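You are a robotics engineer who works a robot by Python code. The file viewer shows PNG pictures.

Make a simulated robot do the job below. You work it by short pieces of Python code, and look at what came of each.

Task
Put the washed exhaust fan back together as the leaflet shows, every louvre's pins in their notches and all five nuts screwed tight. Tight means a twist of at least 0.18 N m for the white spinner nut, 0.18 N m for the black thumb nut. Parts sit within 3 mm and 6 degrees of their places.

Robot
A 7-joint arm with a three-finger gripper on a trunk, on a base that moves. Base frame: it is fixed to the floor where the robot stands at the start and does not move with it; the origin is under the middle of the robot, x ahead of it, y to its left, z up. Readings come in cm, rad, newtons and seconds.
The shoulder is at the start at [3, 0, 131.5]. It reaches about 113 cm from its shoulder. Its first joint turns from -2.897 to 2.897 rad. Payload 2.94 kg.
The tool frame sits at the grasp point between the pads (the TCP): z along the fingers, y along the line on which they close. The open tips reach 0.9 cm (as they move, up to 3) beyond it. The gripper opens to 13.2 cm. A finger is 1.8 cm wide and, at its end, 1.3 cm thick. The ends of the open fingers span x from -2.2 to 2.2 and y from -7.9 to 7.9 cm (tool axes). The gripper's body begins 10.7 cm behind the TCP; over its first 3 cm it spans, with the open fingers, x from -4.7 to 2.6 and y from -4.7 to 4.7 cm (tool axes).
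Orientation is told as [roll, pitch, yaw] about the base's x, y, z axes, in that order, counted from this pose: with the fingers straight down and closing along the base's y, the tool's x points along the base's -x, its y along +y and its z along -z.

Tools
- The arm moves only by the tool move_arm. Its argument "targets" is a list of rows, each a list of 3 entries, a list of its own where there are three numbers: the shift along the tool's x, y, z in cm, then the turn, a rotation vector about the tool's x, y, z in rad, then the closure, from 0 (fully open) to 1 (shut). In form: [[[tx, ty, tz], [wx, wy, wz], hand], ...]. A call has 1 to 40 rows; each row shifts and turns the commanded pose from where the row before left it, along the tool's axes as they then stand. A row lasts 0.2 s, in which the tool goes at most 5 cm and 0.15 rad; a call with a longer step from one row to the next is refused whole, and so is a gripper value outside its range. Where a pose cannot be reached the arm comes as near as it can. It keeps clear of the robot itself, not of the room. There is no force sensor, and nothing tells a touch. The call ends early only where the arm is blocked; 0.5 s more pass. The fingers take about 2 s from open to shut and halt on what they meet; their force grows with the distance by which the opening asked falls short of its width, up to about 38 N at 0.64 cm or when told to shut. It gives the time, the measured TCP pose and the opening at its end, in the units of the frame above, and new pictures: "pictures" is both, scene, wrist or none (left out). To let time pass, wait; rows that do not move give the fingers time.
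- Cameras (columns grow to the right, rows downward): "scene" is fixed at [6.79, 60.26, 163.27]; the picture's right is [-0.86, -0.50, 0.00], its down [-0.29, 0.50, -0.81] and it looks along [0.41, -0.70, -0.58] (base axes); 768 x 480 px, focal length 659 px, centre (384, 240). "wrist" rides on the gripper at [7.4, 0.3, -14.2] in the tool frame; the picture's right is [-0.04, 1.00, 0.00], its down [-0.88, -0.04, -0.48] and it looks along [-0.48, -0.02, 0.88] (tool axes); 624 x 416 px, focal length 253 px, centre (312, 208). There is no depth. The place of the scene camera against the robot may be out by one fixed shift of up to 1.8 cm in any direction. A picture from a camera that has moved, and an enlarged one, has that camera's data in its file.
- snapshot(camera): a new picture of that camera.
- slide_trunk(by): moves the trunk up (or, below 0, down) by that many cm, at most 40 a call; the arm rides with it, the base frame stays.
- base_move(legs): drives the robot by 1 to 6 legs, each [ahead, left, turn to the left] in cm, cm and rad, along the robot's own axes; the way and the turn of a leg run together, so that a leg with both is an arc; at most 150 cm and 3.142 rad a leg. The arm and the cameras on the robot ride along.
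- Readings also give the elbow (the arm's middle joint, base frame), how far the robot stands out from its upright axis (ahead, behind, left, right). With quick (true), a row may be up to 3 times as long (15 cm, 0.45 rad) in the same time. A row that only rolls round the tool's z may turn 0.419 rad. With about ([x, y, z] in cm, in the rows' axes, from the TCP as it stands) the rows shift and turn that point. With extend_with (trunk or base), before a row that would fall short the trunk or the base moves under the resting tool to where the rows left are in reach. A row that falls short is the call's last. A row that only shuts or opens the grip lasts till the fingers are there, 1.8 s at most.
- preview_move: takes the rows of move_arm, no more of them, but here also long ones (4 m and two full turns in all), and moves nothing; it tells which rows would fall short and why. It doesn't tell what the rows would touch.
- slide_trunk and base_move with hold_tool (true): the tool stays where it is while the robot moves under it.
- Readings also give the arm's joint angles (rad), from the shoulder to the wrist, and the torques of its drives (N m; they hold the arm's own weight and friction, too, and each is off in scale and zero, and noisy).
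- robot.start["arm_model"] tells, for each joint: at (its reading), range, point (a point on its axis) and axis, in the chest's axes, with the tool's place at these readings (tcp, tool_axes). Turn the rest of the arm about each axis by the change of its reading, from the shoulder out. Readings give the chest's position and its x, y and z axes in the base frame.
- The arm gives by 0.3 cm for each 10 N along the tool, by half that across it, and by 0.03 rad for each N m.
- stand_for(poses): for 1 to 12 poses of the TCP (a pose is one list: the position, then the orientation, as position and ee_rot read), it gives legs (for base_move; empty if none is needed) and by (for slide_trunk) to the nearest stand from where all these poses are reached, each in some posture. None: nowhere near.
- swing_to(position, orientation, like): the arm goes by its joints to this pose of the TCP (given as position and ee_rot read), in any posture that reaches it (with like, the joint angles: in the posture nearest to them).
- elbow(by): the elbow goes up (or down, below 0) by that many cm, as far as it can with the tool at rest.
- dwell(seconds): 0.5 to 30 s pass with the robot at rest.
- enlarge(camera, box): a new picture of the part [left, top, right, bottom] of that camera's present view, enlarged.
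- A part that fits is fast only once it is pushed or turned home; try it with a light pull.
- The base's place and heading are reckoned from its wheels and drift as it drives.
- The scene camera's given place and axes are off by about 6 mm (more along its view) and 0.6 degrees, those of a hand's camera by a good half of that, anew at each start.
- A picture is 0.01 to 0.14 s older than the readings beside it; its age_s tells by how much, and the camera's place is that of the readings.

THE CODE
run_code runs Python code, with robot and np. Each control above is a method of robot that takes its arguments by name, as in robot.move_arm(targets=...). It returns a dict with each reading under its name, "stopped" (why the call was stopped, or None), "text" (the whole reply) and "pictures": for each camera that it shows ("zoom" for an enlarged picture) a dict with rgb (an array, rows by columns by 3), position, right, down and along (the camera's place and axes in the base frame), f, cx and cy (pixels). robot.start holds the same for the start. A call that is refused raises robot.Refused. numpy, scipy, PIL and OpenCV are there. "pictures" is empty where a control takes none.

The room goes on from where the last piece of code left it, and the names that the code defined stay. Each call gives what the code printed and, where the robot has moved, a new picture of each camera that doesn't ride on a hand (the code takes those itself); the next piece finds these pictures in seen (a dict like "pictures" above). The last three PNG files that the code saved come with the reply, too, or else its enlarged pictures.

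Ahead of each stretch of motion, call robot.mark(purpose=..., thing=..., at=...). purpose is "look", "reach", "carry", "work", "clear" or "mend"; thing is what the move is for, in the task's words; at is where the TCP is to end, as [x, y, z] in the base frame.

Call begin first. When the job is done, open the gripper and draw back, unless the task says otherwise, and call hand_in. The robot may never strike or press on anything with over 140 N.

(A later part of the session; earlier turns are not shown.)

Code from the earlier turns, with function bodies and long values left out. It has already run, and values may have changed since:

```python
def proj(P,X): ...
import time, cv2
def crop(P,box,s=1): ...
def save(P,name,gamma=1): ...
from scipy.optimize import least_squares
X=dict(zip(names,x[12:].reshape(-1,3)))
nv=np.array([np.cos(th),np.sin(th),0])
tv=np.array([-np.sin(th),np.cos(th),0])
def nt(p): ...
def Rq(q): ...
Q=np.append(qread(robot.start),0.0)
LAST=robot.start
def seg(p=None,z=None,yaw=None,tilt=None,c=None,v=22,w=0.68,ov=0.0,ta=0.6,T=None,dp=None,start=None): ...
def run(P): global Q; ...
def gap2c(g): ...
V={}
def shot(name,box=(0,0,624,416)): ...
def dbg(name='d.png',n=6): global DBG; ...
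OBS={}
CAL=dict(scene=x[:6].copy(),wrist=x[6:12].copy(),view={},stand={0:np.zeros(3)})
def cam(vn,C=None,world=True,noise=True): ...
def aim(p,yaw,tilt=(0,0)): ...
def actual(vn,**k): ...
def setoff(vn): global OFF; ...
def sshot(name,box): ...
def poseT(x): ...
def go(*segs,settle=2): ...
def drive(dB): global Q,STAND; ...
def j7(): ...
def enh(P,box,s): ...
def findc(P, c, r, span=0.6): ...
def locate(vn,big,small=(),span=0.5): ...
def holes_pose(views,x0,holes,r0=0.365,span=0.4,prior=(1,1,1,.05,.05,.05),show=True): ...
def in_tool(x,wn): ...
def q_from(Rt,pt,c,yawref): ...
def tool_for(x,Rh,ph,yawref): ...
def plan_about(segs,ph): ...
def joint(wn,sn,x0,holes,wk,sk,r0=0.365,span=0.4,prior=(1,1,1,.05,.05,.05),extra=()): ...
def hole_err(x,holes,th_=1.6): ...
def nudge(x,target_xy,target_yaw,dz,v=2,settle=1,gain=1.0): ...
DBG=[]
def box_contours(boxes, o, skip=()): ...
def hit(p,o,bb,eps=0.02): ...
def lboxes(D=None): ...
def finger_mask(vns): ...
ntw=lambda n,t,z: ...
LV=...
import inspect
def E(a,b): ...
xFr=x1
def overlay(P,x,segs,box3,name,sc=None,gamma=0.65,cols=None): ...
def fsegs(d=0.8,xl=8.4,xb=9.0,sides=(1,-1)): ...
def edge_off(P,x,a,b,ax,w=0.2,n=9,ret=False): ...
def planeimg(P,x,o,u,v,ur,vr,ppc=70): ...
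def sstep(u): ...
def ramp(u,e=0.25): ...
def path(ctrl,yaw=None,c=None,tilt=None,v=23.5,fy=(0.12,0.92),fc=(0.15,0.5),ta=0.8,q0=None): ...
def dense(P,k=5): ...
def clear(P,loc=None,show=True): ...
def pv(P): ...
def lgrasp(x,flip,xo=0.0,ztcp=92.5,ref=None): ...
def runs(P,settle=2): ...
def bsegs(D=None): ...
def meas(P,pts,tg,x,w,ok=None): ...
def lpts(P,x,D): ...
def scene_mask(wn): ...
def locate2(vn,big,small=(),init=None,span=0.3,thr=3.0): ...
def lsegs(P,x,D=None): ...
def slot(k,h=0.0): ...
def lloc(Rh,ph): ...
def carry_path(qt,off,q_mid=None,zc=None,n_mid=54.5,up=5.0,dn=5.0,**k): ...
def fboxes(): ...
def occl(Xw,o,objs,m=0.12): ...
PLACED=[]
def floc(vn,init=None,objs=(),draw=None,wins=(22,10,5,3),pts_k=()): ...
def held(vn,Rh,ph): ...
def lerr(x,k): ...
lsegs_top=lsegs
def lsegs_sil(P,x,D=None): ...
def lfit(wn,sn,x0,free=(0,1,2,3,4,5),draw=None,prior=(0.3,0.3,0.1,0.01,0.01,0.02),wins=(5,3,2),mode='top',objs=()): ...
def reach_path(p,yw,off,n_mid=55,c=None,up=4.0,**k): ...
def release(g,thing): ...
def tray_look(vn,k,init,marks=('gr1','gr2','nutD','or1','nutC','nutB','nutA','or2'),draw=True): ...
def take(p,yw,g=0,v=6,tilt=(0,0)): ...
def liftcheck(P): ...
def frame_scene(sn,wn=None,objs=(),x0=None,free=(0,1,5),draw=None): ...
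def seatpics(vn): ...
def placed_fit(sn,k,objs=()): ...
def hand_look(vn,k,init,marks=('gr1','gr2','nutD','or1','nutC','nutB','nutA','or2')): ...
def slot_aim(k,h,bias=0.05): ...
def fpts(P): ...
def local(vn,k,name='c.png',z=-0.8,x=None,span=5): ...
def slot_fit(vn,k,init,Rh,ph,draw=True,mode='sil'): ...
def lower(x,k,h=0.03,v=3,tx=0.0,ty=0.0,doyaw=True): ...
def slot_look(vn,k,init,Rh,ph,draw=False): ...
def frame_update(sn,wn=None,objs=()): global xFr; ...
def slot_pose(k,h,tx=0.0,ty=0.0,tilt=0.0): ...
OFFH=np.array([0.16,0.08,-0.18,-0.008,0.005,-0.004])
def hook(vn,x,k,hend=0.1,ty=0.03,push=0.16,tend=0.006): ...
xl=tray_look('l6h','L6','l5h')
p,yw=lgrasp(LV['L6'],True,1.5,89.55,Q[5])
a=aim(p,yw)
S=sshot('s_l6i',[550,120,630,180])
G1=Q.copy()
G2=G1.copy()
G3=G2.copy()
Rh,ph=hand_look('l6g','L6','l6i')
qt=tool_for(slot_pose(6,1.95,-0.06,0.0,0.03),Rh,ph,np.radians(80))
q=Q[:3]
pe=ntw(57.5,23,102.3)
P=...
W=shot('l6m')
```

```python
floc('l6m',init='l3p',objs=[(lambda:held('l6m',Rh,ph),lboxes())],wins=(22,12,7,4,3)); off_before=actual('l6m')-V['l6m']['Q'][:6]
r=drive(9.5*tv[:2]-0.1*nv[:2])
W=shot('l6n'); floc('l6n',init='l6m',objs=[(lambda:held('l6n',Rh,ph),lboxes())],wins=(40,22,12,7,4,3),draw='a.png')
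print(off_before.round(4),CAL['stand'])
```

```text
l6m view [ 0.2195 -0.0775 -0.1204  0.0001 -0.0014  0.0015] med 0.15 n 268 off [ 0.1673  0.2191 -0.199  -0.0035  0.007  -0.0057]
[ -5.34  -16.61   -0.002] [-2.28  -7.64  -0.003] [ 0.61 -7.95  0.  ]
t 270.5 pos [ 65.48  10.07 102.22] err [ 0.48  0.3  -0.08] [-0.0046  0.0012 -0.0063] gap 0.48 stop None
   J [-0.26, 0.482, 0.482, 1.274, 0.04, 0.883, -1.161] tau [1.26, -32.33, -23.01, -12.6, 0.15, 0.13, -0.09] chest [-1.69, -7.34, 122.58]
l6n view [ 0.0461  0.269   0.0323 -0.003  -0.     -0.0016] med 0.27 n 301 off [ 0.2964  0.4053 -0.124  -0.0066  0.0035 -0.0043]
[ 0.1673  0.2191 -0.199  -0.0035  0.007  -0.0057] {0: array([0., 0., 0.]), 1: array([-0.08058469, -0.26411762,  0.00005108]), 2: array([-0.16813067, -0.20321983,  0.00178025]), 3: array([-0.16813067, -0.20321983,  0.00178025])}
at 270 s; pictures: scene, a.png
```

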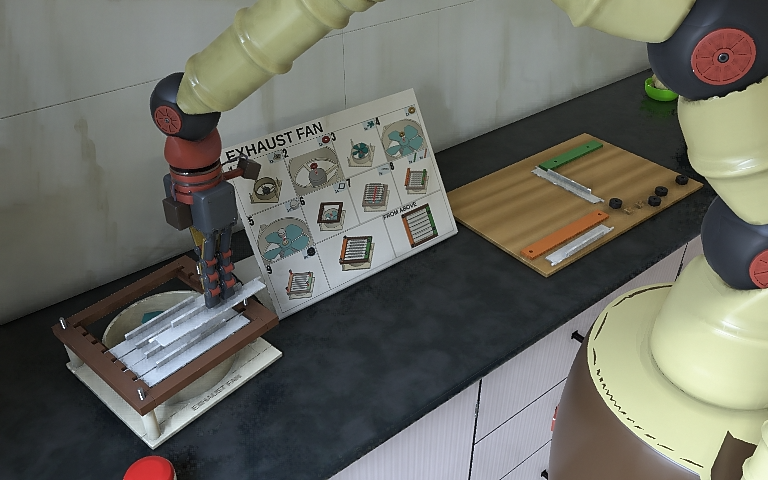

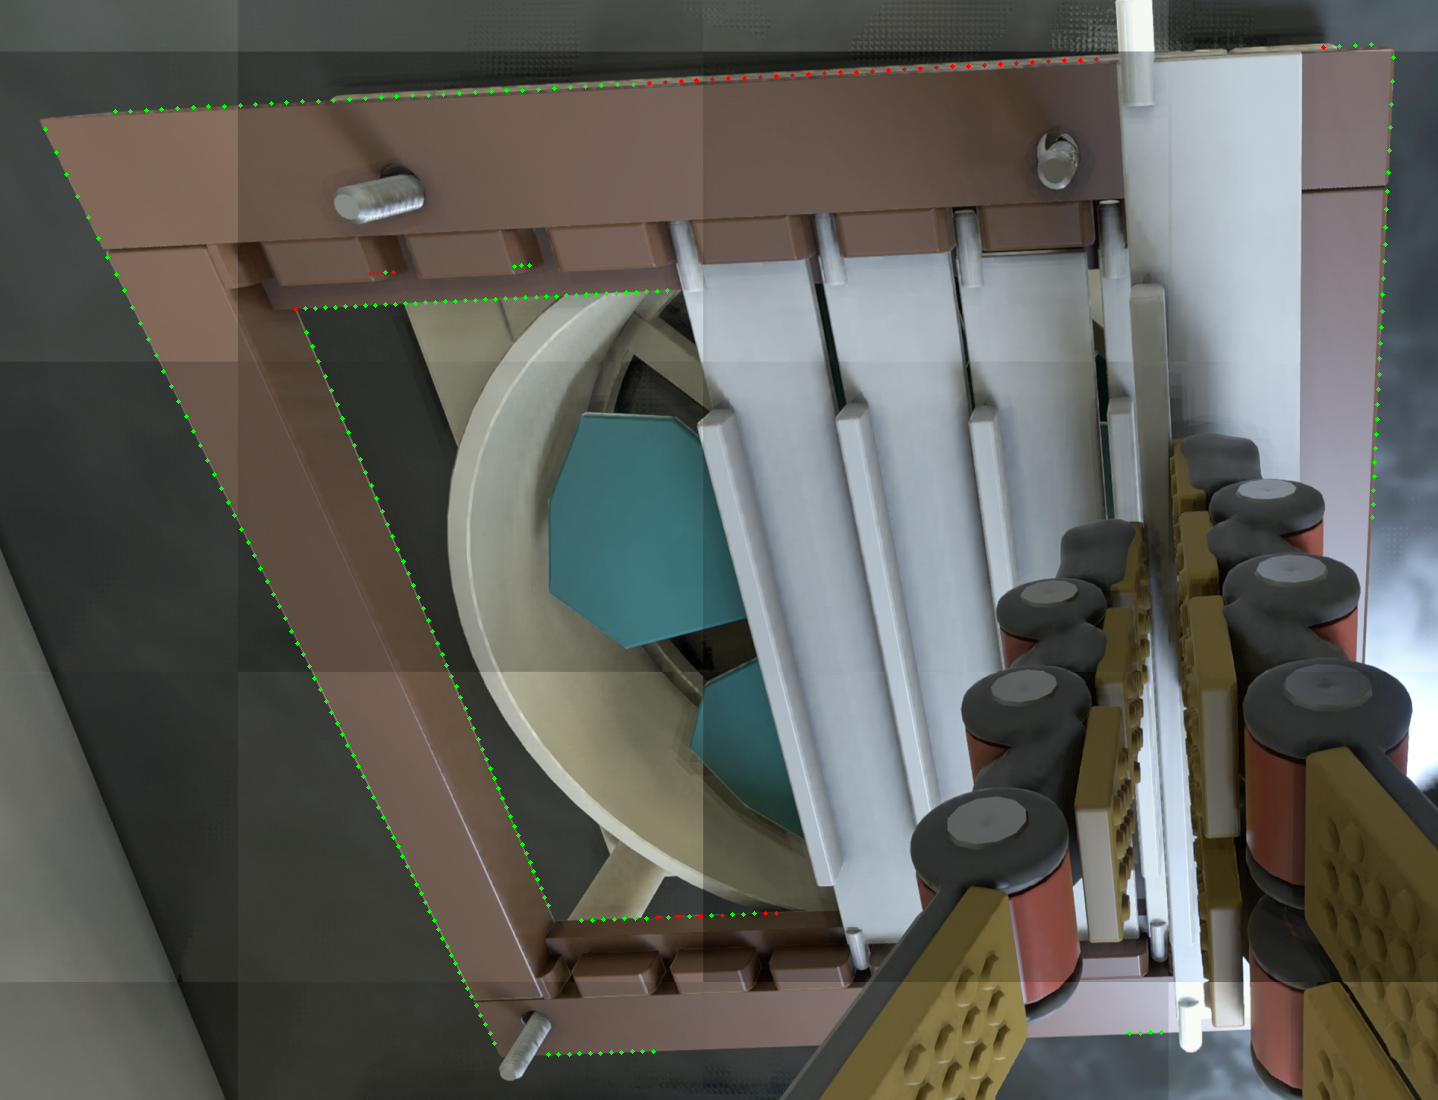

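```python
DBG.clear(); floc('l6n',init='l6n',objs=[(lambda:held('l6n',Rh,ph),lboxes())],wins=(10,7,4,3),pts_k=['sFR','sNR','sFL'])
d=actual('l6n')-V['l6n']['Q'][:6]-off_before; print(d.round(4))
Q[:2]+=d[:2]; Q[5]+=d[5]; V['l6n']['Q']=Q.copy()
sh=np.array([0.0,0.25]); CAL['stand'][3]=CAL['stand'][3]+[*sh,0]; CAL['view']['l6n'][:2]-=sh
OFFH=np.array([0.06,0.18,-0.14,-0.006,0.003,-0.002]); OFF=OFFH.copy()
qt=tool_for(slot_pose(6,1.95,-0.06,-0.03,0.03),Rh,ph,np.radians(80)); pe=qt[:3]-OFFH[:3]
P=path([Q[:3]+ntw(5,4,0.3),pe+[0,0,4.2],pe+[0,0,2.3],pe],yaw=qt[5]-OFFH[5],tilt=qt[3:5]-OFFH[3:5],v=17,ta=0.9,fy=(0,0.6)); clear(P,lloc(Rh,ph)); pv(P)
```

```text
l6n view [ 0.052   0.2255  0.0339 -0.0021  0.0001 -0.0005] med 0.34 n 301 off [ 0.2927  0.3761 -0.1159 -0.0057  0.0037 -0.0033]
[ 0.1253  0.157   0.0831 -0.0022 -0.0034  0.0025]
11 rows; leaflet 7.47 studs {'sFL': 1.12, 'sNL': 5.69, 'sFR': 1.71, 'sNR': 2.88}
[[57.3, 32.7, 102.3, 80.0], [59.4, 34.1, 102.4, 79.9], [64.6, 36.7, 102.5, 79.9], [70.8, 38.5, 102.2, 79.8], [73.4, 39.0, 99.4, 79.8], [73.4, 39.0, 98.6, 79.8]]
every row is in reach
at 270 s; pictures: scene
```

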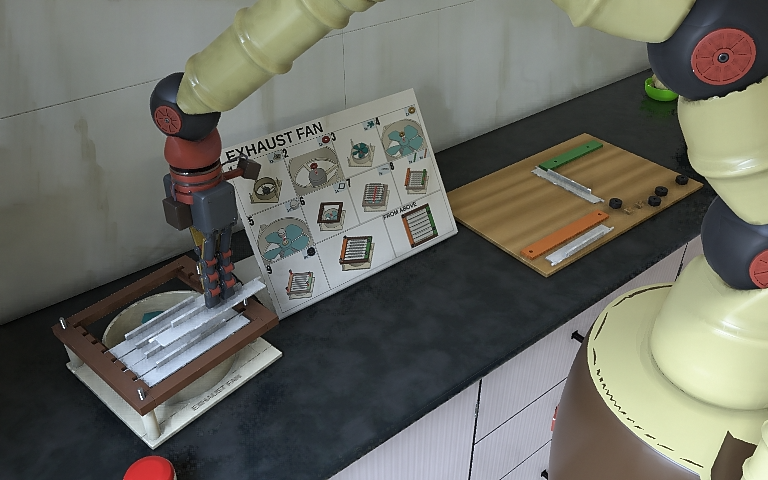

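```python
runs(P)
x1,x=slot_look('l6p',6,'l6n',Rh,ph,draw=True)
```

```text
t 273.3 pos [83.04 10.18 98.41] err [ 0.5   0.05 -0.15] [-0.0042  0.0015 -0.0052] gap 0.48 stop None
   J [-0.209, 1.108, 0.169, 0.618, 0.031, 1.227, -1.197] tau [1.86, -43.8, -26.99, -14.92, 0.14, 0.09, -0.03] chest [-1.56, -7.33, 122.64]
l6p view [ 0.0115 -0.0736 -0.0282 -0.0033 -0.0003  0.0009] med 0.45 n 244 off [ 0.2923  0.1868 -0.1943 -0.0054  0.0015 -0.0009]
fit [83.189 11.922 94.833] [ 0.0287 -0.0076] -100.68 med 0.33 n 81
   left pin [-0.1    0.267  2.187]
   right pin [-0.109  0.204  1.607]
   plate edge [-0.112  0.236  1.894]
fit [83.189 11.921 94.836] [ 0.0258 -0.0083] -100.66 med 0.23 n 197
   left pin [-0.1    0.265  2.164]
   right pin [-0.108  0.207  1.636]
   plate edge [-0.111  0.236  1.894]
in hand [-1.537 -0.07   3.581]
at 273 s; pictures: scene, a.png, b.png, c.png
```

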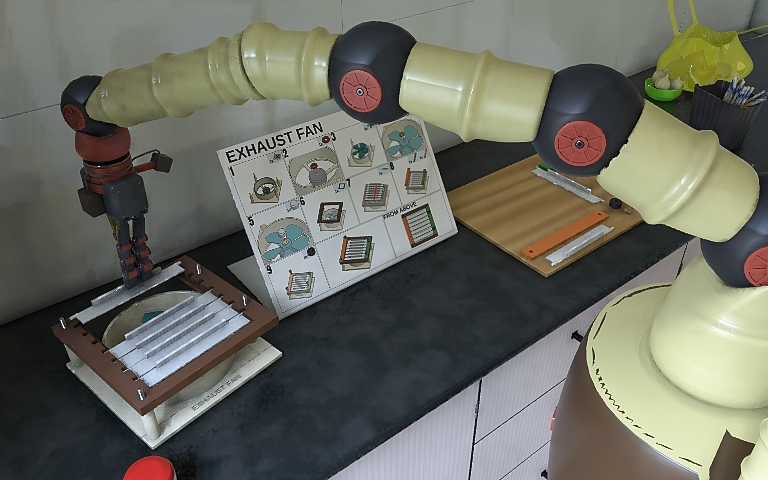

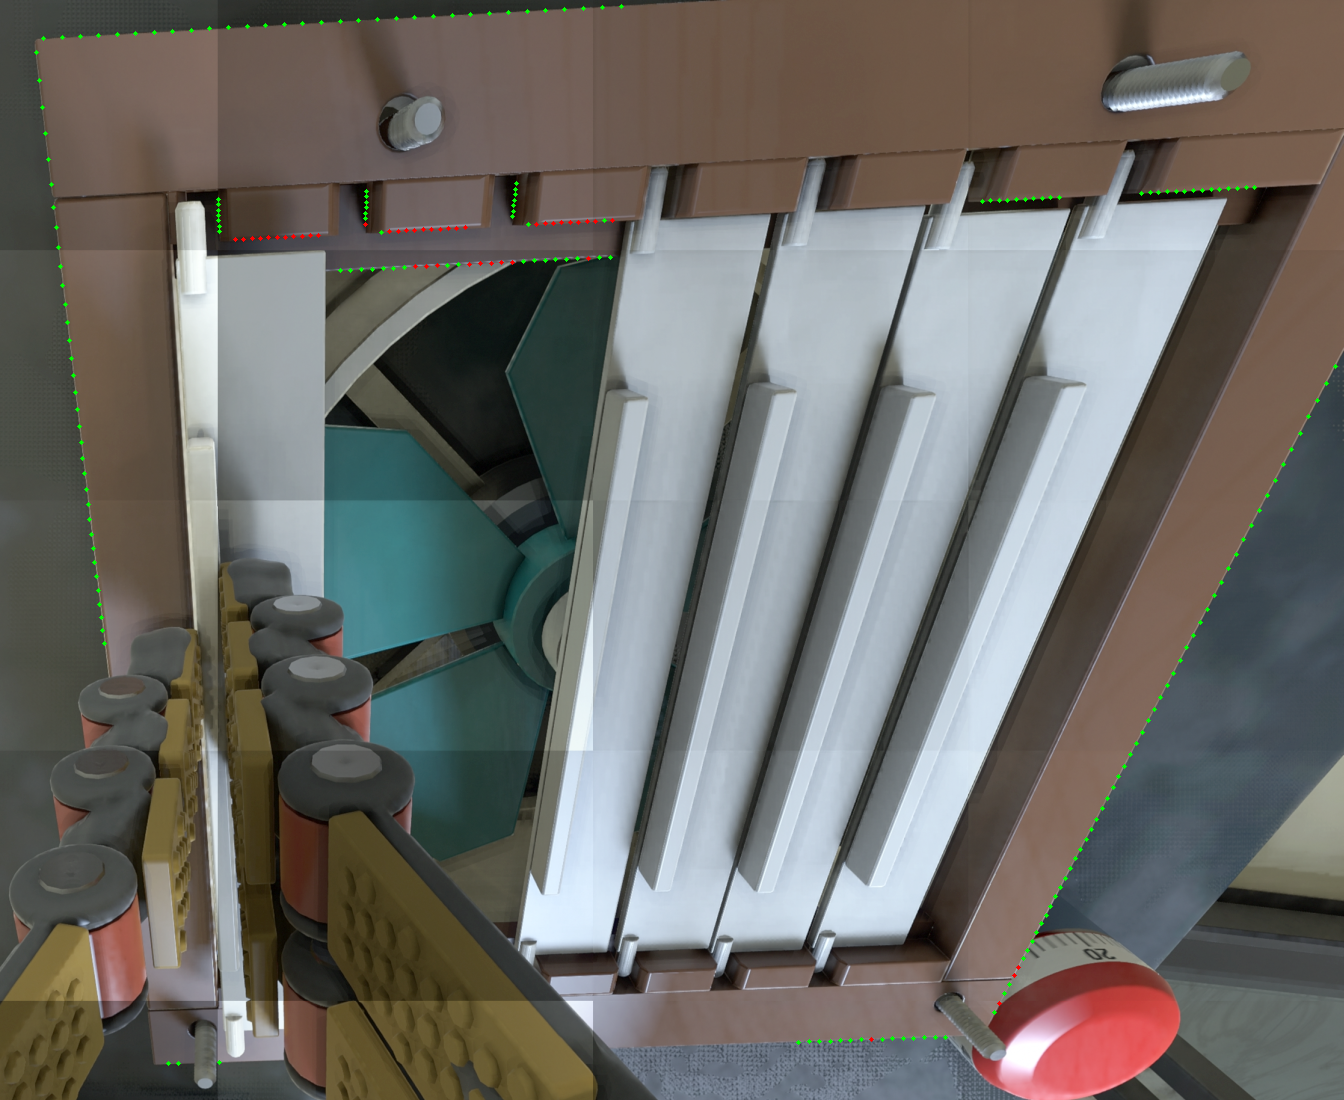

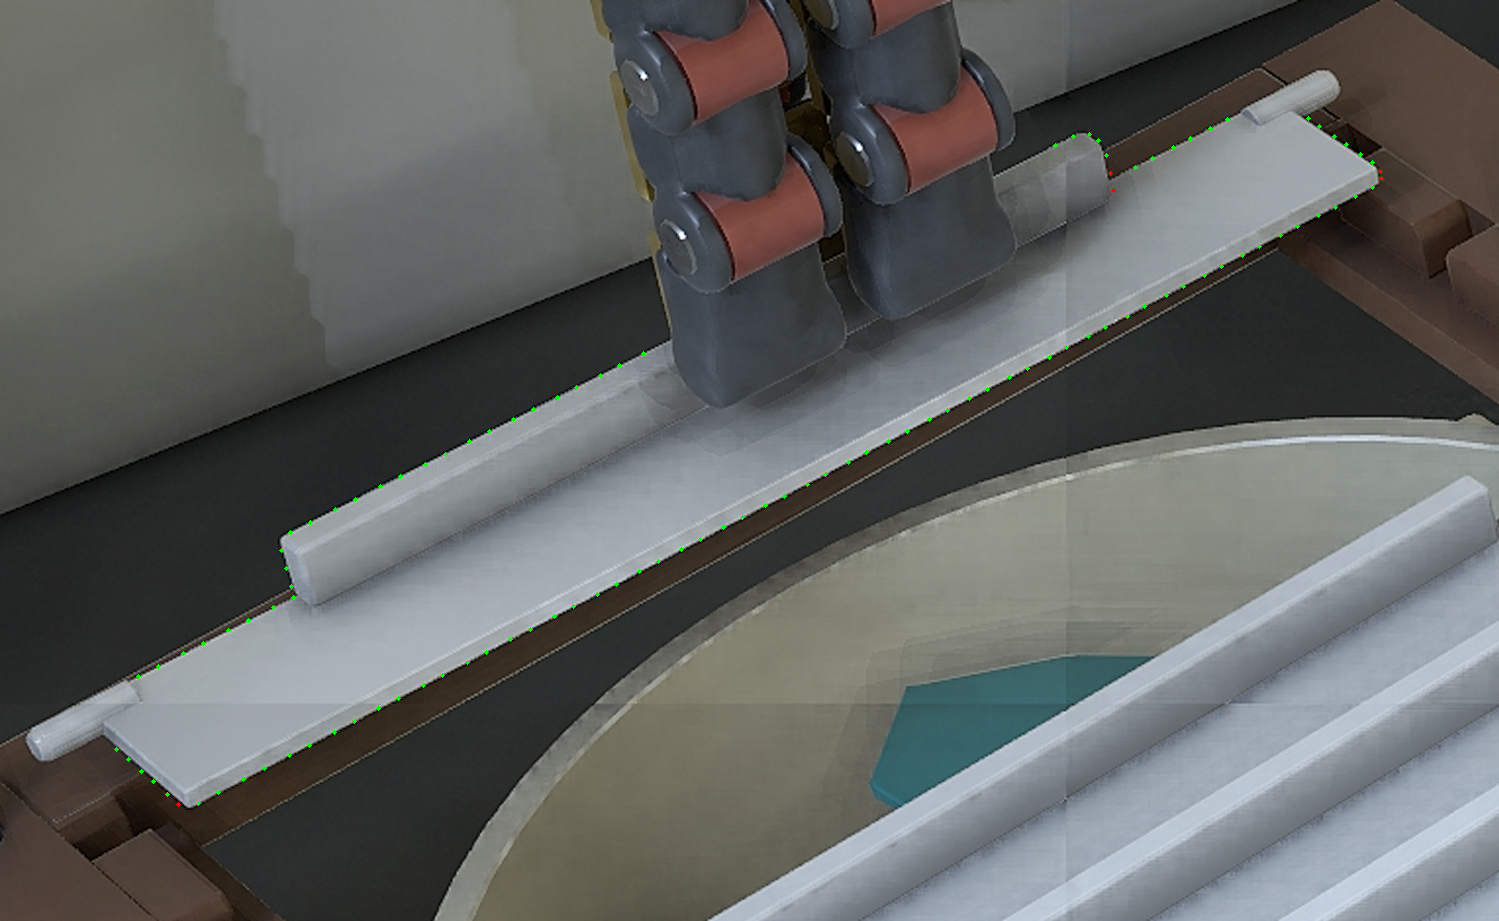

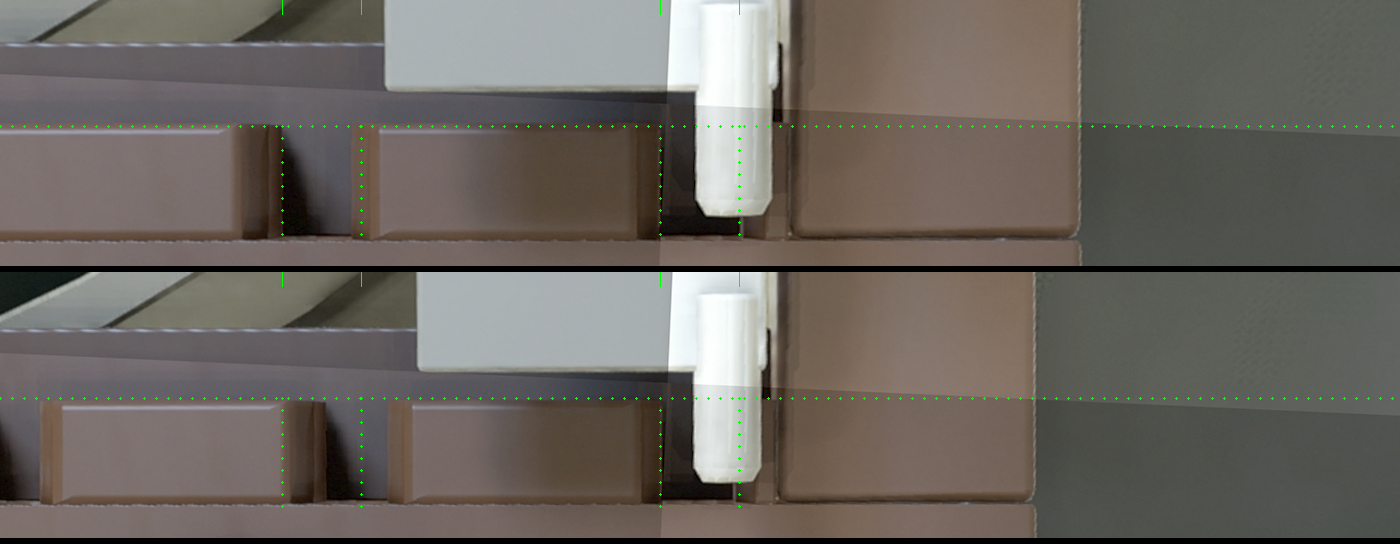

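```python
Rh,ph=hook('l6p',x,6,hend=0.2,ty=-0.04,push=0.14)
x1,x=slot_look('l6d',6,'l6p',Rh,ph); save(crop(V['s_l6d'],[100,100,1536,1120],1.0),'b.png',0.8)
```

```text
OFF [ 0.2923  0.1868 -0.1943 -0.0054  0.0015 -0.0009]
tilt 0.0281 d [-0.104  0.236  1.9  ] dyaw 0.0031
t 275.7 pos [82.87 10.29 96.74] err [ 0.58  0.22 -0.16] [-0.0033  0.0054 -0.0103] gap 0.48 stop None
   J [-0.215, 1.133, 0.168, 0.609, 0.014, 1.227, -1.183] tau [2.41, -43.57, -26.2, -13.77, -0.32, 0.32, -0.09] chest [-1.54, -7.3, 122.64]
change of error [ 0.086  0.169 -0.006  0.001  0.004 -0.005]
l6d view [ 0.0308 -0.1154  0.0362 -0.0025 -0.0005  0.0023] med 0.29 n 215 off [ 0.3618  0.1561 -0.1759 -0.0039  0.0081 -0.0058]
fit [82.938 11.808 93.154] [0.0055 0.0023] -100.53 med 0.26 n 83
   left pin [0.051 0.015 0.277]
   right pin [0.051 0.    0.16 ]
   plate edge [0.049 0.008 0.228]
fit [82.934 11.81  93.168] [0.0095 0.0047] -100.51 med 0.19 n 192
   left pin [0.051 0.009 0.323]
   right pin [ 0.05  -0.001  0.141]
   plate edge [0.049 0.004 0.249]
in hand [-1.581 -0.028  3.568]
at 276 s; pictures: scene, c.png, b.png
```

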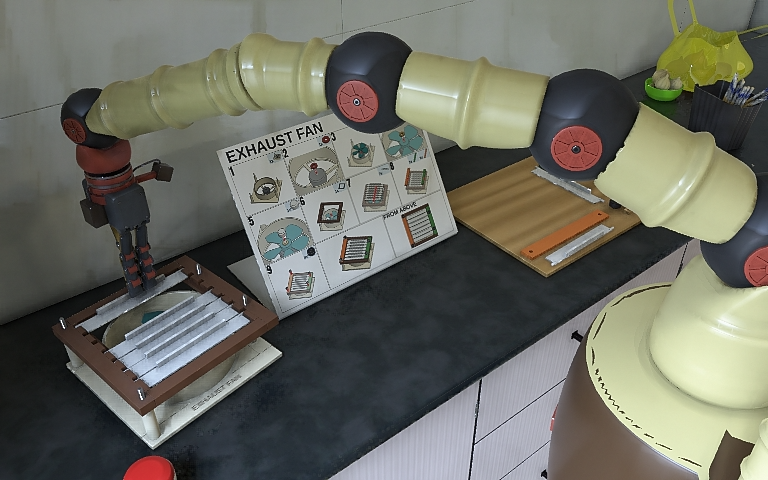

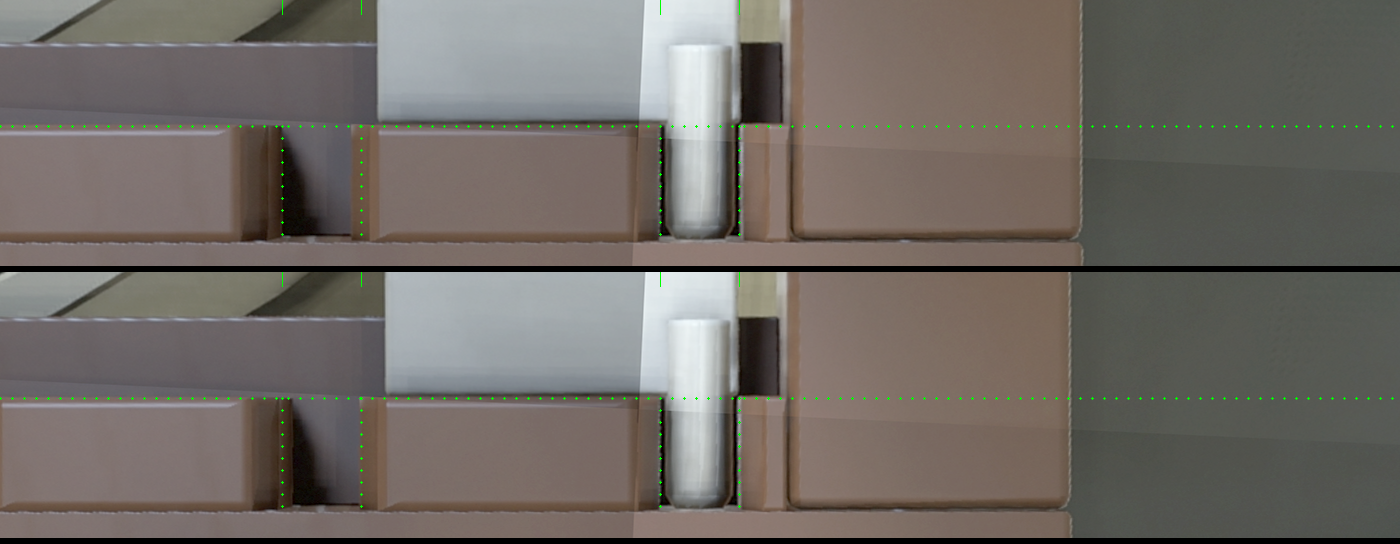

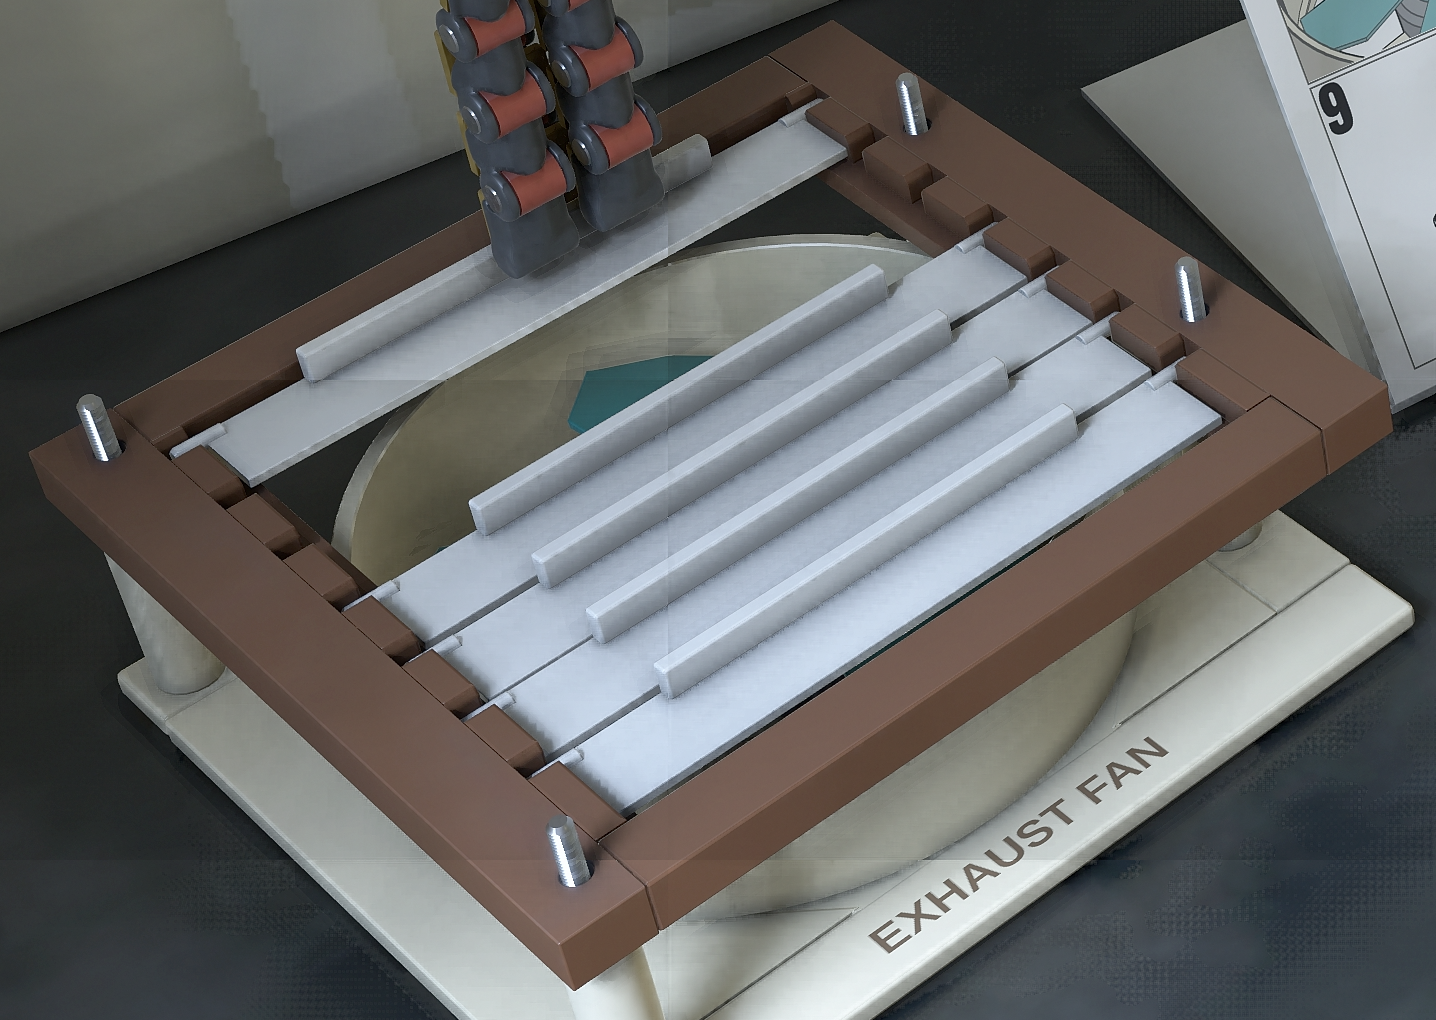

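```python
PLACED.append((slot(6)+np.r_[poseT(xFr)[0]@[0.05,0.0,0],0,0,0],lboxes()))
OFFT=np.array([0.15,0.15,0.33,-0.003,0.003,-0.002]); setoff('l6d')
p,yw=lgrasp(LV['L2'],True,0.0,92.0,Q[5]); print(np.degrees(yw),nt(p))
def reach_path(p,yw,off,n_mid=55,c=None,up=4.0,**k):
    q=Q[:3]; pe=p-off[:3]; n0,t0,_=nt(q); n1,t1,_=nt(pe); zc=max(101.3,q[2]+3.5)
    C=[q+[0,0,up*0.6],[q[0],q[1],zc+0.5],ntw(n_mid,min(21+0.45*max(0,n0-62),t0-10),zc+0.3),ntw(min(n_mid,0.5*(n_mid+n1)),max(-15,t1*0.35),zc-2),pe+ntw(-0.28*max(n1-n_mid,0),min(14,0.4*(-15-t1)),4.5),pe+[0,0,4],pe]
    return path(C,yaw=yw-off[5],tilt=-off[3:5],c=c,**k)
P=reach_path(p,yw,OFFT,ta=1.1,up=5,fy=(0.16,0.86),c=gap2c(1.6)); clear(P); liftcheck(P); pv(P)
```

```text
OFF [ 0.3618  0.1561 -0.1759 -0.0039  0.0081 -0.0058]
-21.692356195989802 [ 59.61 -52.68  92.  ]
28 rows; leaflet 4.84 studs {'sFL': 9.9, 'sNL': 17.15, 'sFR': 4.27, 'sNR': 2.73}
[[73.2, 38.9, 97.0, 80.0], [73.0, 38.7, 99.7, 80.0], [67.4, 34.7, 101.5, 79.9], [61.2, 28.0, 101.5, 73.6], [57.5, 19.6, 101.2, 61.4], [55.8, 10.5, 100.7, 49.2], [55.3, 1.3, 100.1, 37.0], [55.4, -8.0, 99.5, 24.8], [55.8, -17.2, 98.7, 12.6], [56.6, -26.3, 97.8, 0.4], [57.7, -35.5, 96.8, -11.8], [58.7, -44.6, 96.0, -20.9], [59.4, -51.6, 94.1, -21.6], [59.5, -52.9, 91.8, -21.6]]
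at + 1.5 lateral 0.11 yaw 0.0
at + 3 lateral 0.81 yaw 0.0
every row is in reach
at 276 s; pictures: scene
```

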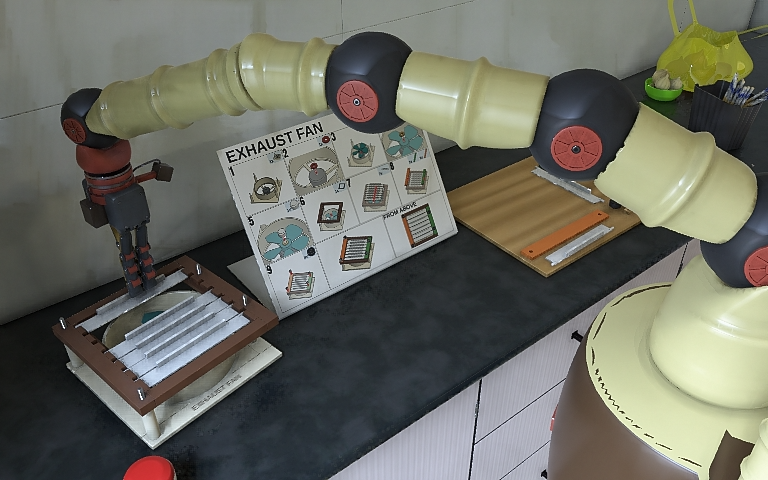

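```python
release(1.3,'louvre')
P=reach_path(p,yw,OFFT,ta=1.1,up=5,fy=(0.16,0.86),c=gap2c(1.6))
robot.mark(purpose='reach',thing='louvre',at=[float(p[0]),float(p[1]),89.2])
runs(P,1)
xl=tray_look('l2h','L2',None); S=sshot('s5',[30,235,286,420]); save(crop(S,[100,100,1536,1120],1.0),'b.png',0.8); dbg()
frame_update('s5'); x=placed_fit('s5',6,PLACED[:4])
```

```text
t 277.4 pos [82.8  10.22 96.82] err [ 0.51  0.15 -0.08] [-0.0029  0.0073 -0.0103] gap 1.26 stop None
   J [-0.215, 1.129, 0.169, 0.613, 0.012, 1.227, -1.183] tau [1.79, -43.5, -26.38, -13.63, 0.03, 0.08, -0.12] chest [-1.56, -7.33, 122.64]
t 284.3 pos [ 36.27 -70.12  91.85] err [-0.35  0.58  0.18] [-0.0034  0.0021 -0.0074] gap 1.49 stop None
   J [1.049, 0.744, 0.466, 1.077, 0.003, 0.848, -0.674] tau [1.16, -36.62, -23.8, -12.39, 0.01, 0.27, 0.0] chest [-1.94, -7.99, 122.56]
l2h noise [ 0.174  -0.0976  0.0414 -0.0002 -0.0002  0.0004] res {'gr2': 0.0}
off [-0.2461  0.4027  0.2457 -0.0029 -0.0006 -0.0038]
fit [ 36.719 -70.513  85.85 ] [0. 0.] 158.34 med 0.7 n 276
moved [-0.052  0.045  0.     0.     0.     0.001]
fit [73.716 13.57  93.728] [-0.0014 -0.0006] -100.52 med 0.24 n 361
frame [73.69  13.577 93.728] -100.52
fit [82.913 11.821 92.936] [0. 0.] -100.71 med 0.01 n 125
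   left pin [0.042 0.019 0.011]
   right pin [ 0.042 -0.044 -0.011]
   plate edge [ 0.034 -0.013  0.002]
at 284 s; pictures: scene, a.png, b.png, d.png
```

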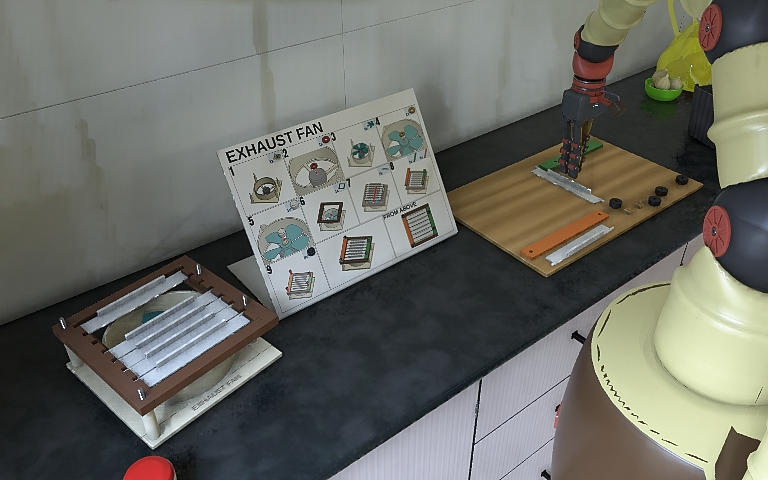

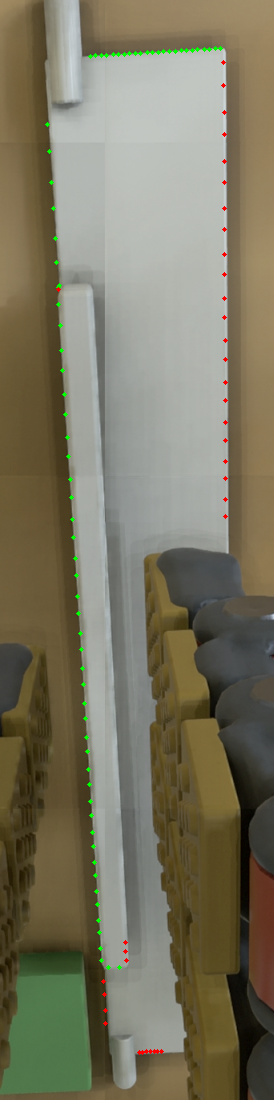

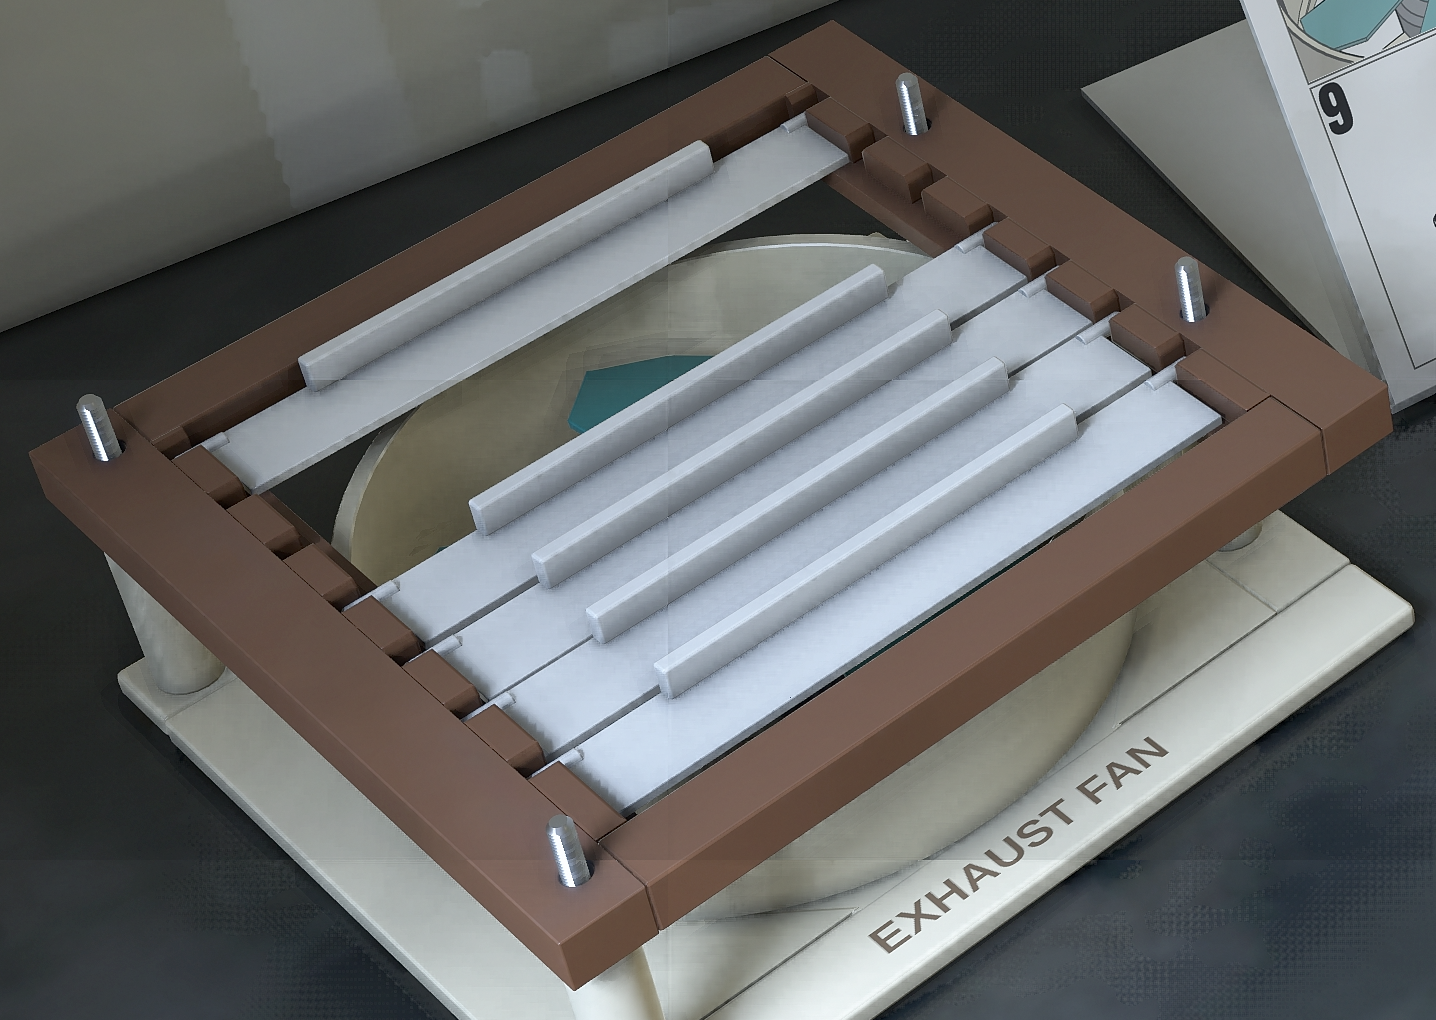

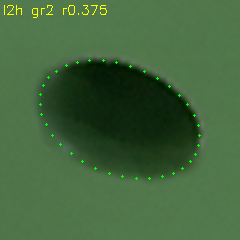

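```python
def oloc(vn,objs,init=None,wins=(22,12,6,3),draw=None,extra=()):
    # objs: list of (pose, function(cam)->segments); camera fitted to them and to the points in OBS
    if init is not None or vn not in CAL['view']: CAL['view'][vn]=np.zeros(6) if init is None else CAL['view'][init].copy()
    ex=[(X[p],OBS[(v,p)]) for (v,p) in OBS if v==vn]
    for w in wins:
        P=cam(vn); M=[]; fm=finger_mask([vn])
        for x,sf in objs:
            pts=[];tg=[]
            for a,b in sf(P,x):
                a=np.array(a,float);b=np.array(b,float);L=np.linalg.norm(b-a); n=max(2,int(L/0.25))
                for s_ in (np.arange(n)+.5)/n*0.9+0.05: pts.append(a+s_*(b-a)); tg.append((b-a)/L)
            pts=np.array(pts); q,nn,wt,uv=meas(P,pts,np.array(tg),x,w); R,t=poseT(x); Xw=pts@R.T+t; wt=wt*fm(0,Xw,uv); ok=wt>0; M.append((Xw[ok],q[ok],nn[ok],wt[ok]))
        Xw,q,nn,wt=[np.concatenate(m) for m in zip(*M)]
        def f(e):
            CAL['view'][vn]=e; Pc=cam(vn); return np.concatenate([((proj(Pc,Xw)-q)*nn).sum(1)*wt,3*e/[.25,.25,.15,.0012,.0012,.002]]+[2*(proj(Pc,a)-b) for a,b in ex])
        s=least_squares(f,CAL['view'][vn],loss='cauchy',f_scale=max(0.9,w/5),x_scale=[1,1,1,.05,.05,.05]); f(s.x)
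    print(vn,'view',s.x.round(4),'med',np.median(np.abs(s.fun)).round(2),'n',len(Xw),'off',(actual(vn)-V[vn]['Q'][:6]).round(4))
    if draw:
        P=cam(vn); uv=proj(P,Xw); C=crop(P,[0,0,3744,2496],0.4); im=(255*(C['rgb']/255.)**0.8).astype(np.uint8)
        for u,e_ in zip(proj(C,Xw),np.abs(((uv-q)*nn).sum(1))): cv2.circle(im,(int(u[0]),int(u[1])),1,(0,255,0) if e_<1.5 else (255,0,0),-1)
        save(im,draw)
DBG.clear(); locate2('l2h',['gr1','gr2','nutD','or1','nutC'],init='l2h',span=0.4); dbg()
oloc('l2h',[(LV['L2'],lsegs_top)],draw='a.png')
xl=lfit('l2h','s_l2h',LV['L2'],free=(0,1,5),wins=(6,4,2.5)); print((xl-LV['L2']).round(3))
```

```text
l2h noise [ 0.3456 -0.8942 -0.616   0.      0.0003  0.0054] res {'gr1': 0.6, 'gr2': 0.5}
off [-0.0636 -0.3569 -0.4152 -0.0027 -0.0002  0.0012]
l2h view [ 0.1732 -0.6694 -0.2002 -0.      0.     -0.0012] med 0.18 n 64 off [-0.2534 -0.1776  0.0025 -0.0028 -0.0004 -0.0055]
fit [ 36.771 -70.56   85.85 ] [0. 0.] 158.33 med 0.25 n 231
[ 0.    -0.002  0.     0.     0.     0.   ]
at 284 s; pictures: d.png, a.png
```

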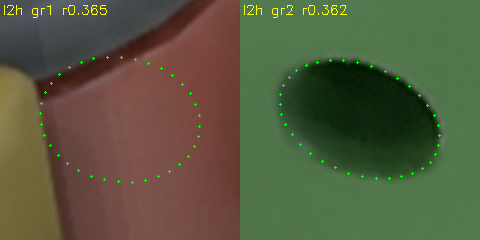

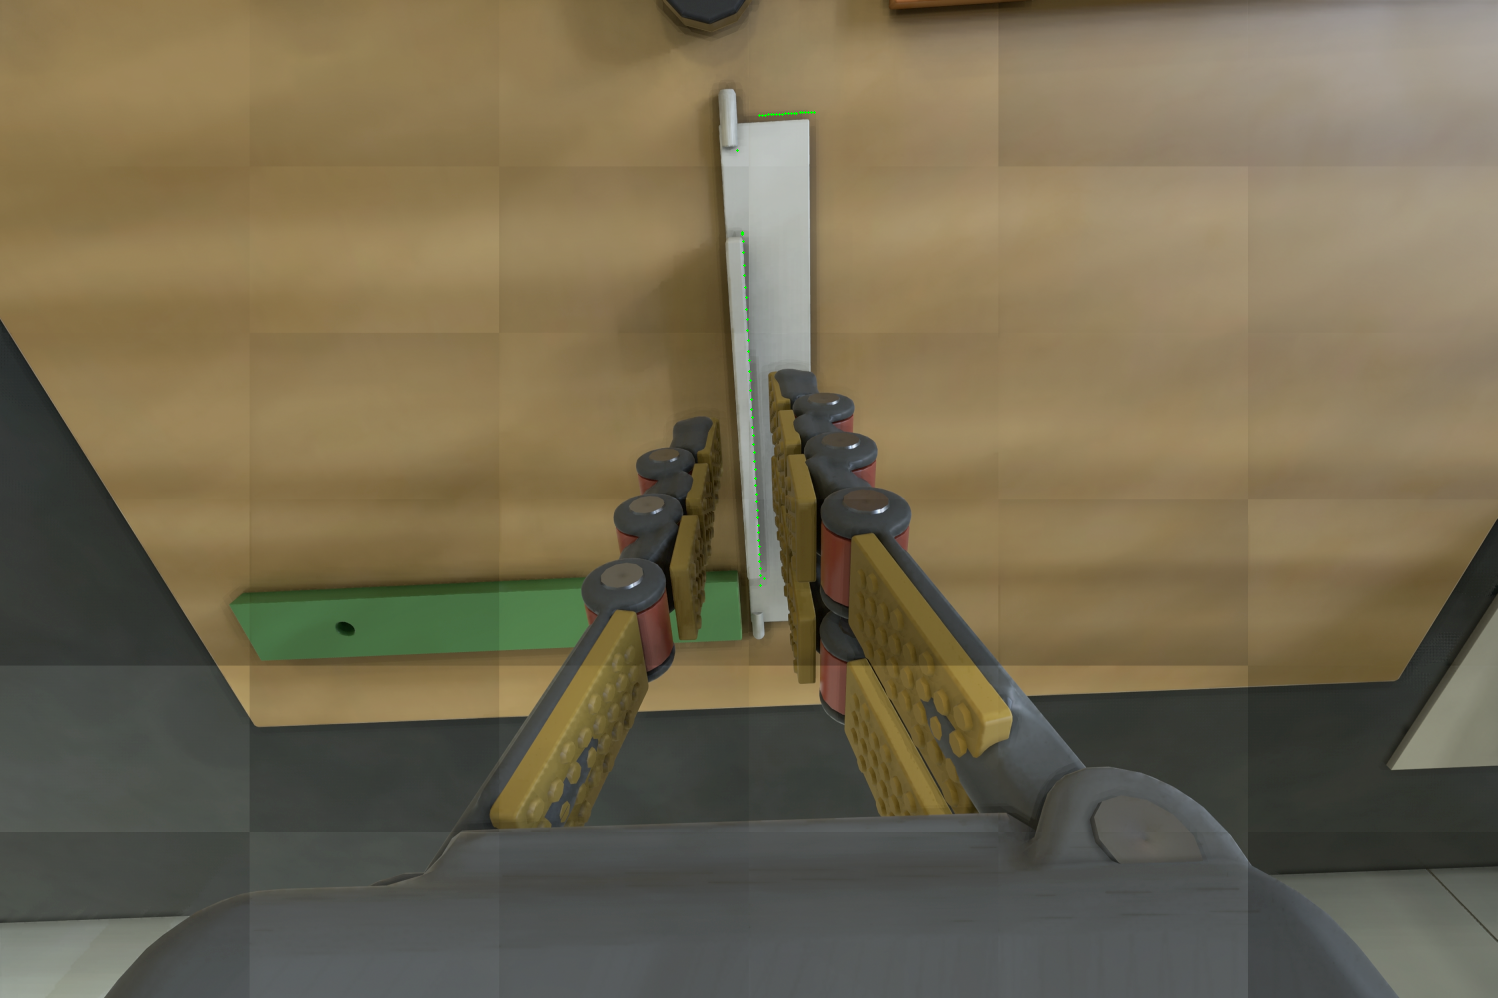

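```python
DBG.clear(); locate2('l2h',['gr2'],init=None,span=0.4)
oloc('l2h',[(LV['L2'],lsegs_top)],draw='a.png',wins=(14,8,5,3))
xl=lfit('l2h','s_l2h',LV['L2'],free=(0,1,5),wins=(6,4,2.5)); print((xl-LV['L2']).round(3))
```

```text
l2h noise [ 0.1739 -0.0986  0.0416 -0.0002 -0.0002  0.0004] res {'gr2': 0.0}
off [-0.2462  0.4016  0.246  -0.0029 -0.0006 -0.0038]
l2h view [ 0.215   0.2979 -0.1447 -0.0228  0.     -0.0013] med 0.19 n 108 off [-0.2135  0.4667  0.1326 -0.0255 -0.0004 -0.0056]
fit [ 36.77  -70.559  85.85 ] [0. 0.] 158.3 med 0.24 n 258
[-0.001 -0.001  0.     0.     0.    -0.   ]
at 284 s; pictures: a.png
```

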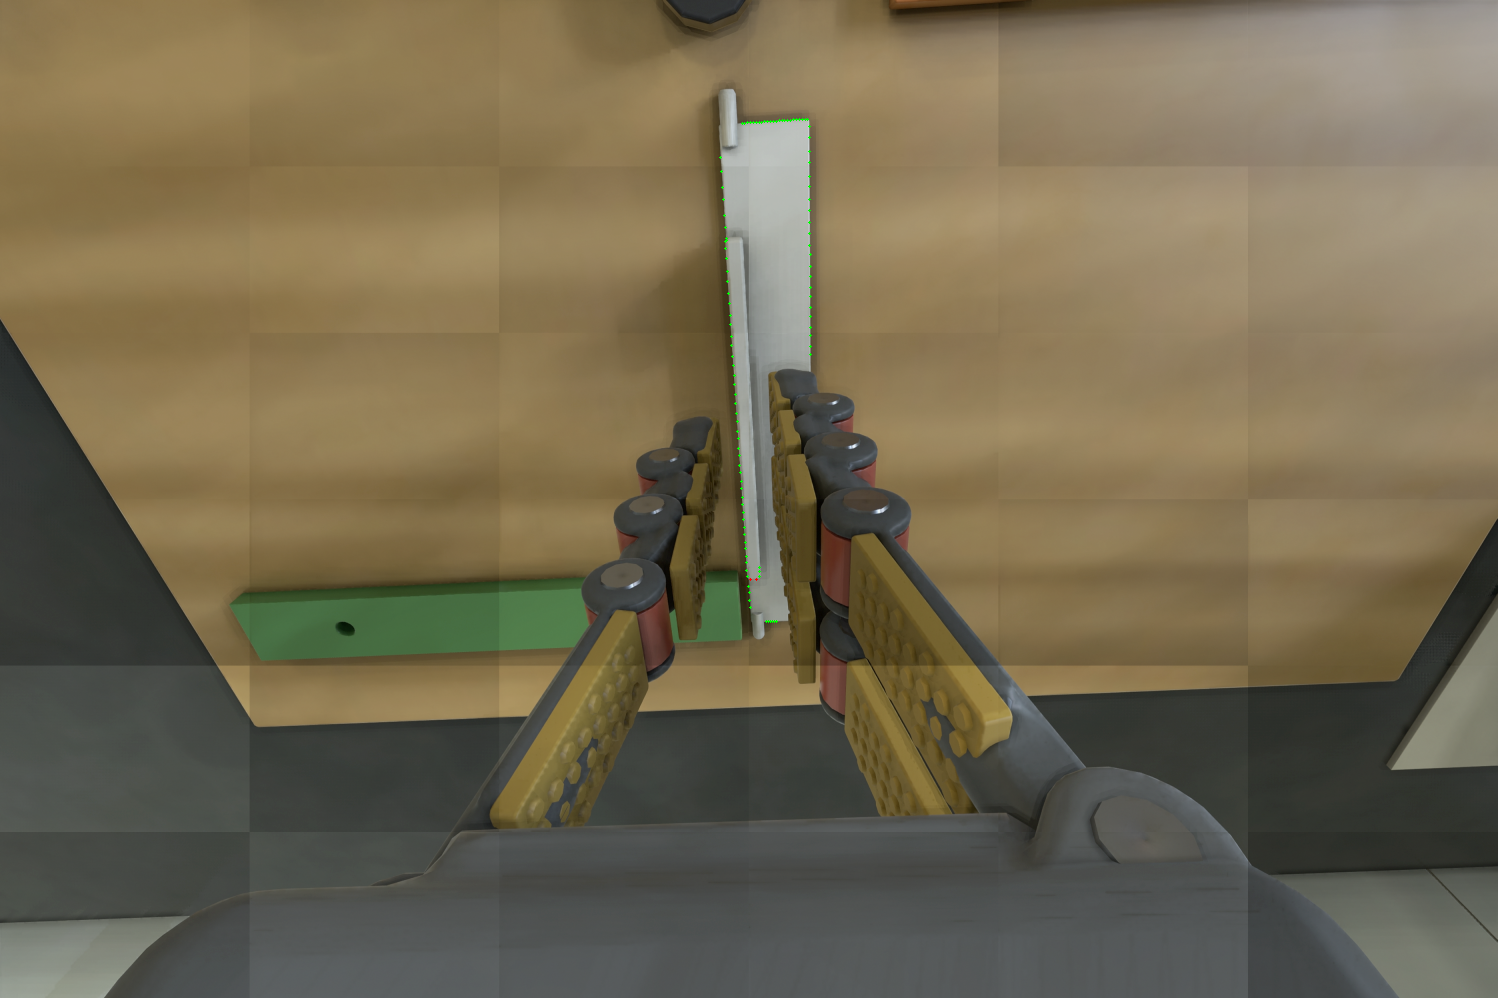

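```python
rob=lambda r,c:np.sign(r)*c*np.sqrt(np.log1p((r/c)**2))
src=inspect.getsource(oloc).replace("((proj(Pc,Xw)-q)*nn).sum(1)*wt,3*e","rob(((proj(Pc,Xw)-q)*nn).sum(1)*wt,max(0.9,w/5)),2*e").replace("loss='cauchy',f_scale=max(0.9,w/5),","")
exec(src)
src=inspect.getsource(floc).replace("((proj(Pc,Xw[ok])-q[ok])*nn[ok]).sum(1)*wt[ok],3*e","rob(((proj(Pc,Xw[ok])-q[ok])*nn[ok]).sum(1)*wt[ok],max(0.9,w/5)),2*e").replace("loss='cauchy',f_scale=max(0.9,w/5),","")
exec(src)
locate2('l2h',['gr2'],init=None,span=0.4)
oloc('l2h',[(LV['L2'],lsegs_top)],wins=(14,8,5,3))
xl=lfit('l2h','s_l2h',LV['L2'],free=(0,1,5),wins=(6,4,2.5)); print((xl-LV['L2']).round(3))
```

```text
l2h noise [ 0.1739 -0.0986  0.0416 -0.0002 -0.0002  0.0004] res {'gr2': 0.0}
off [-0.2462  0.4016  0.246  -0.0029 -0.0006 -0.0038]
l2h view [ 0.2177 -0.1397 -0.0275 -0.0008 -0.0003 -0.0002] med 0.65 n 108 off [-0.2025  0.3479  0.1795 -0.0036 -0.0007 -0.0045]
fit [ 36.766 -70.564  85.85 ] [0. 0.] 158.24 med 0.25 n 275
[-0.004 -0.006  0.     0.     0.    -0.001]
at 284 s; pictures: none, as the robot has not moved
```

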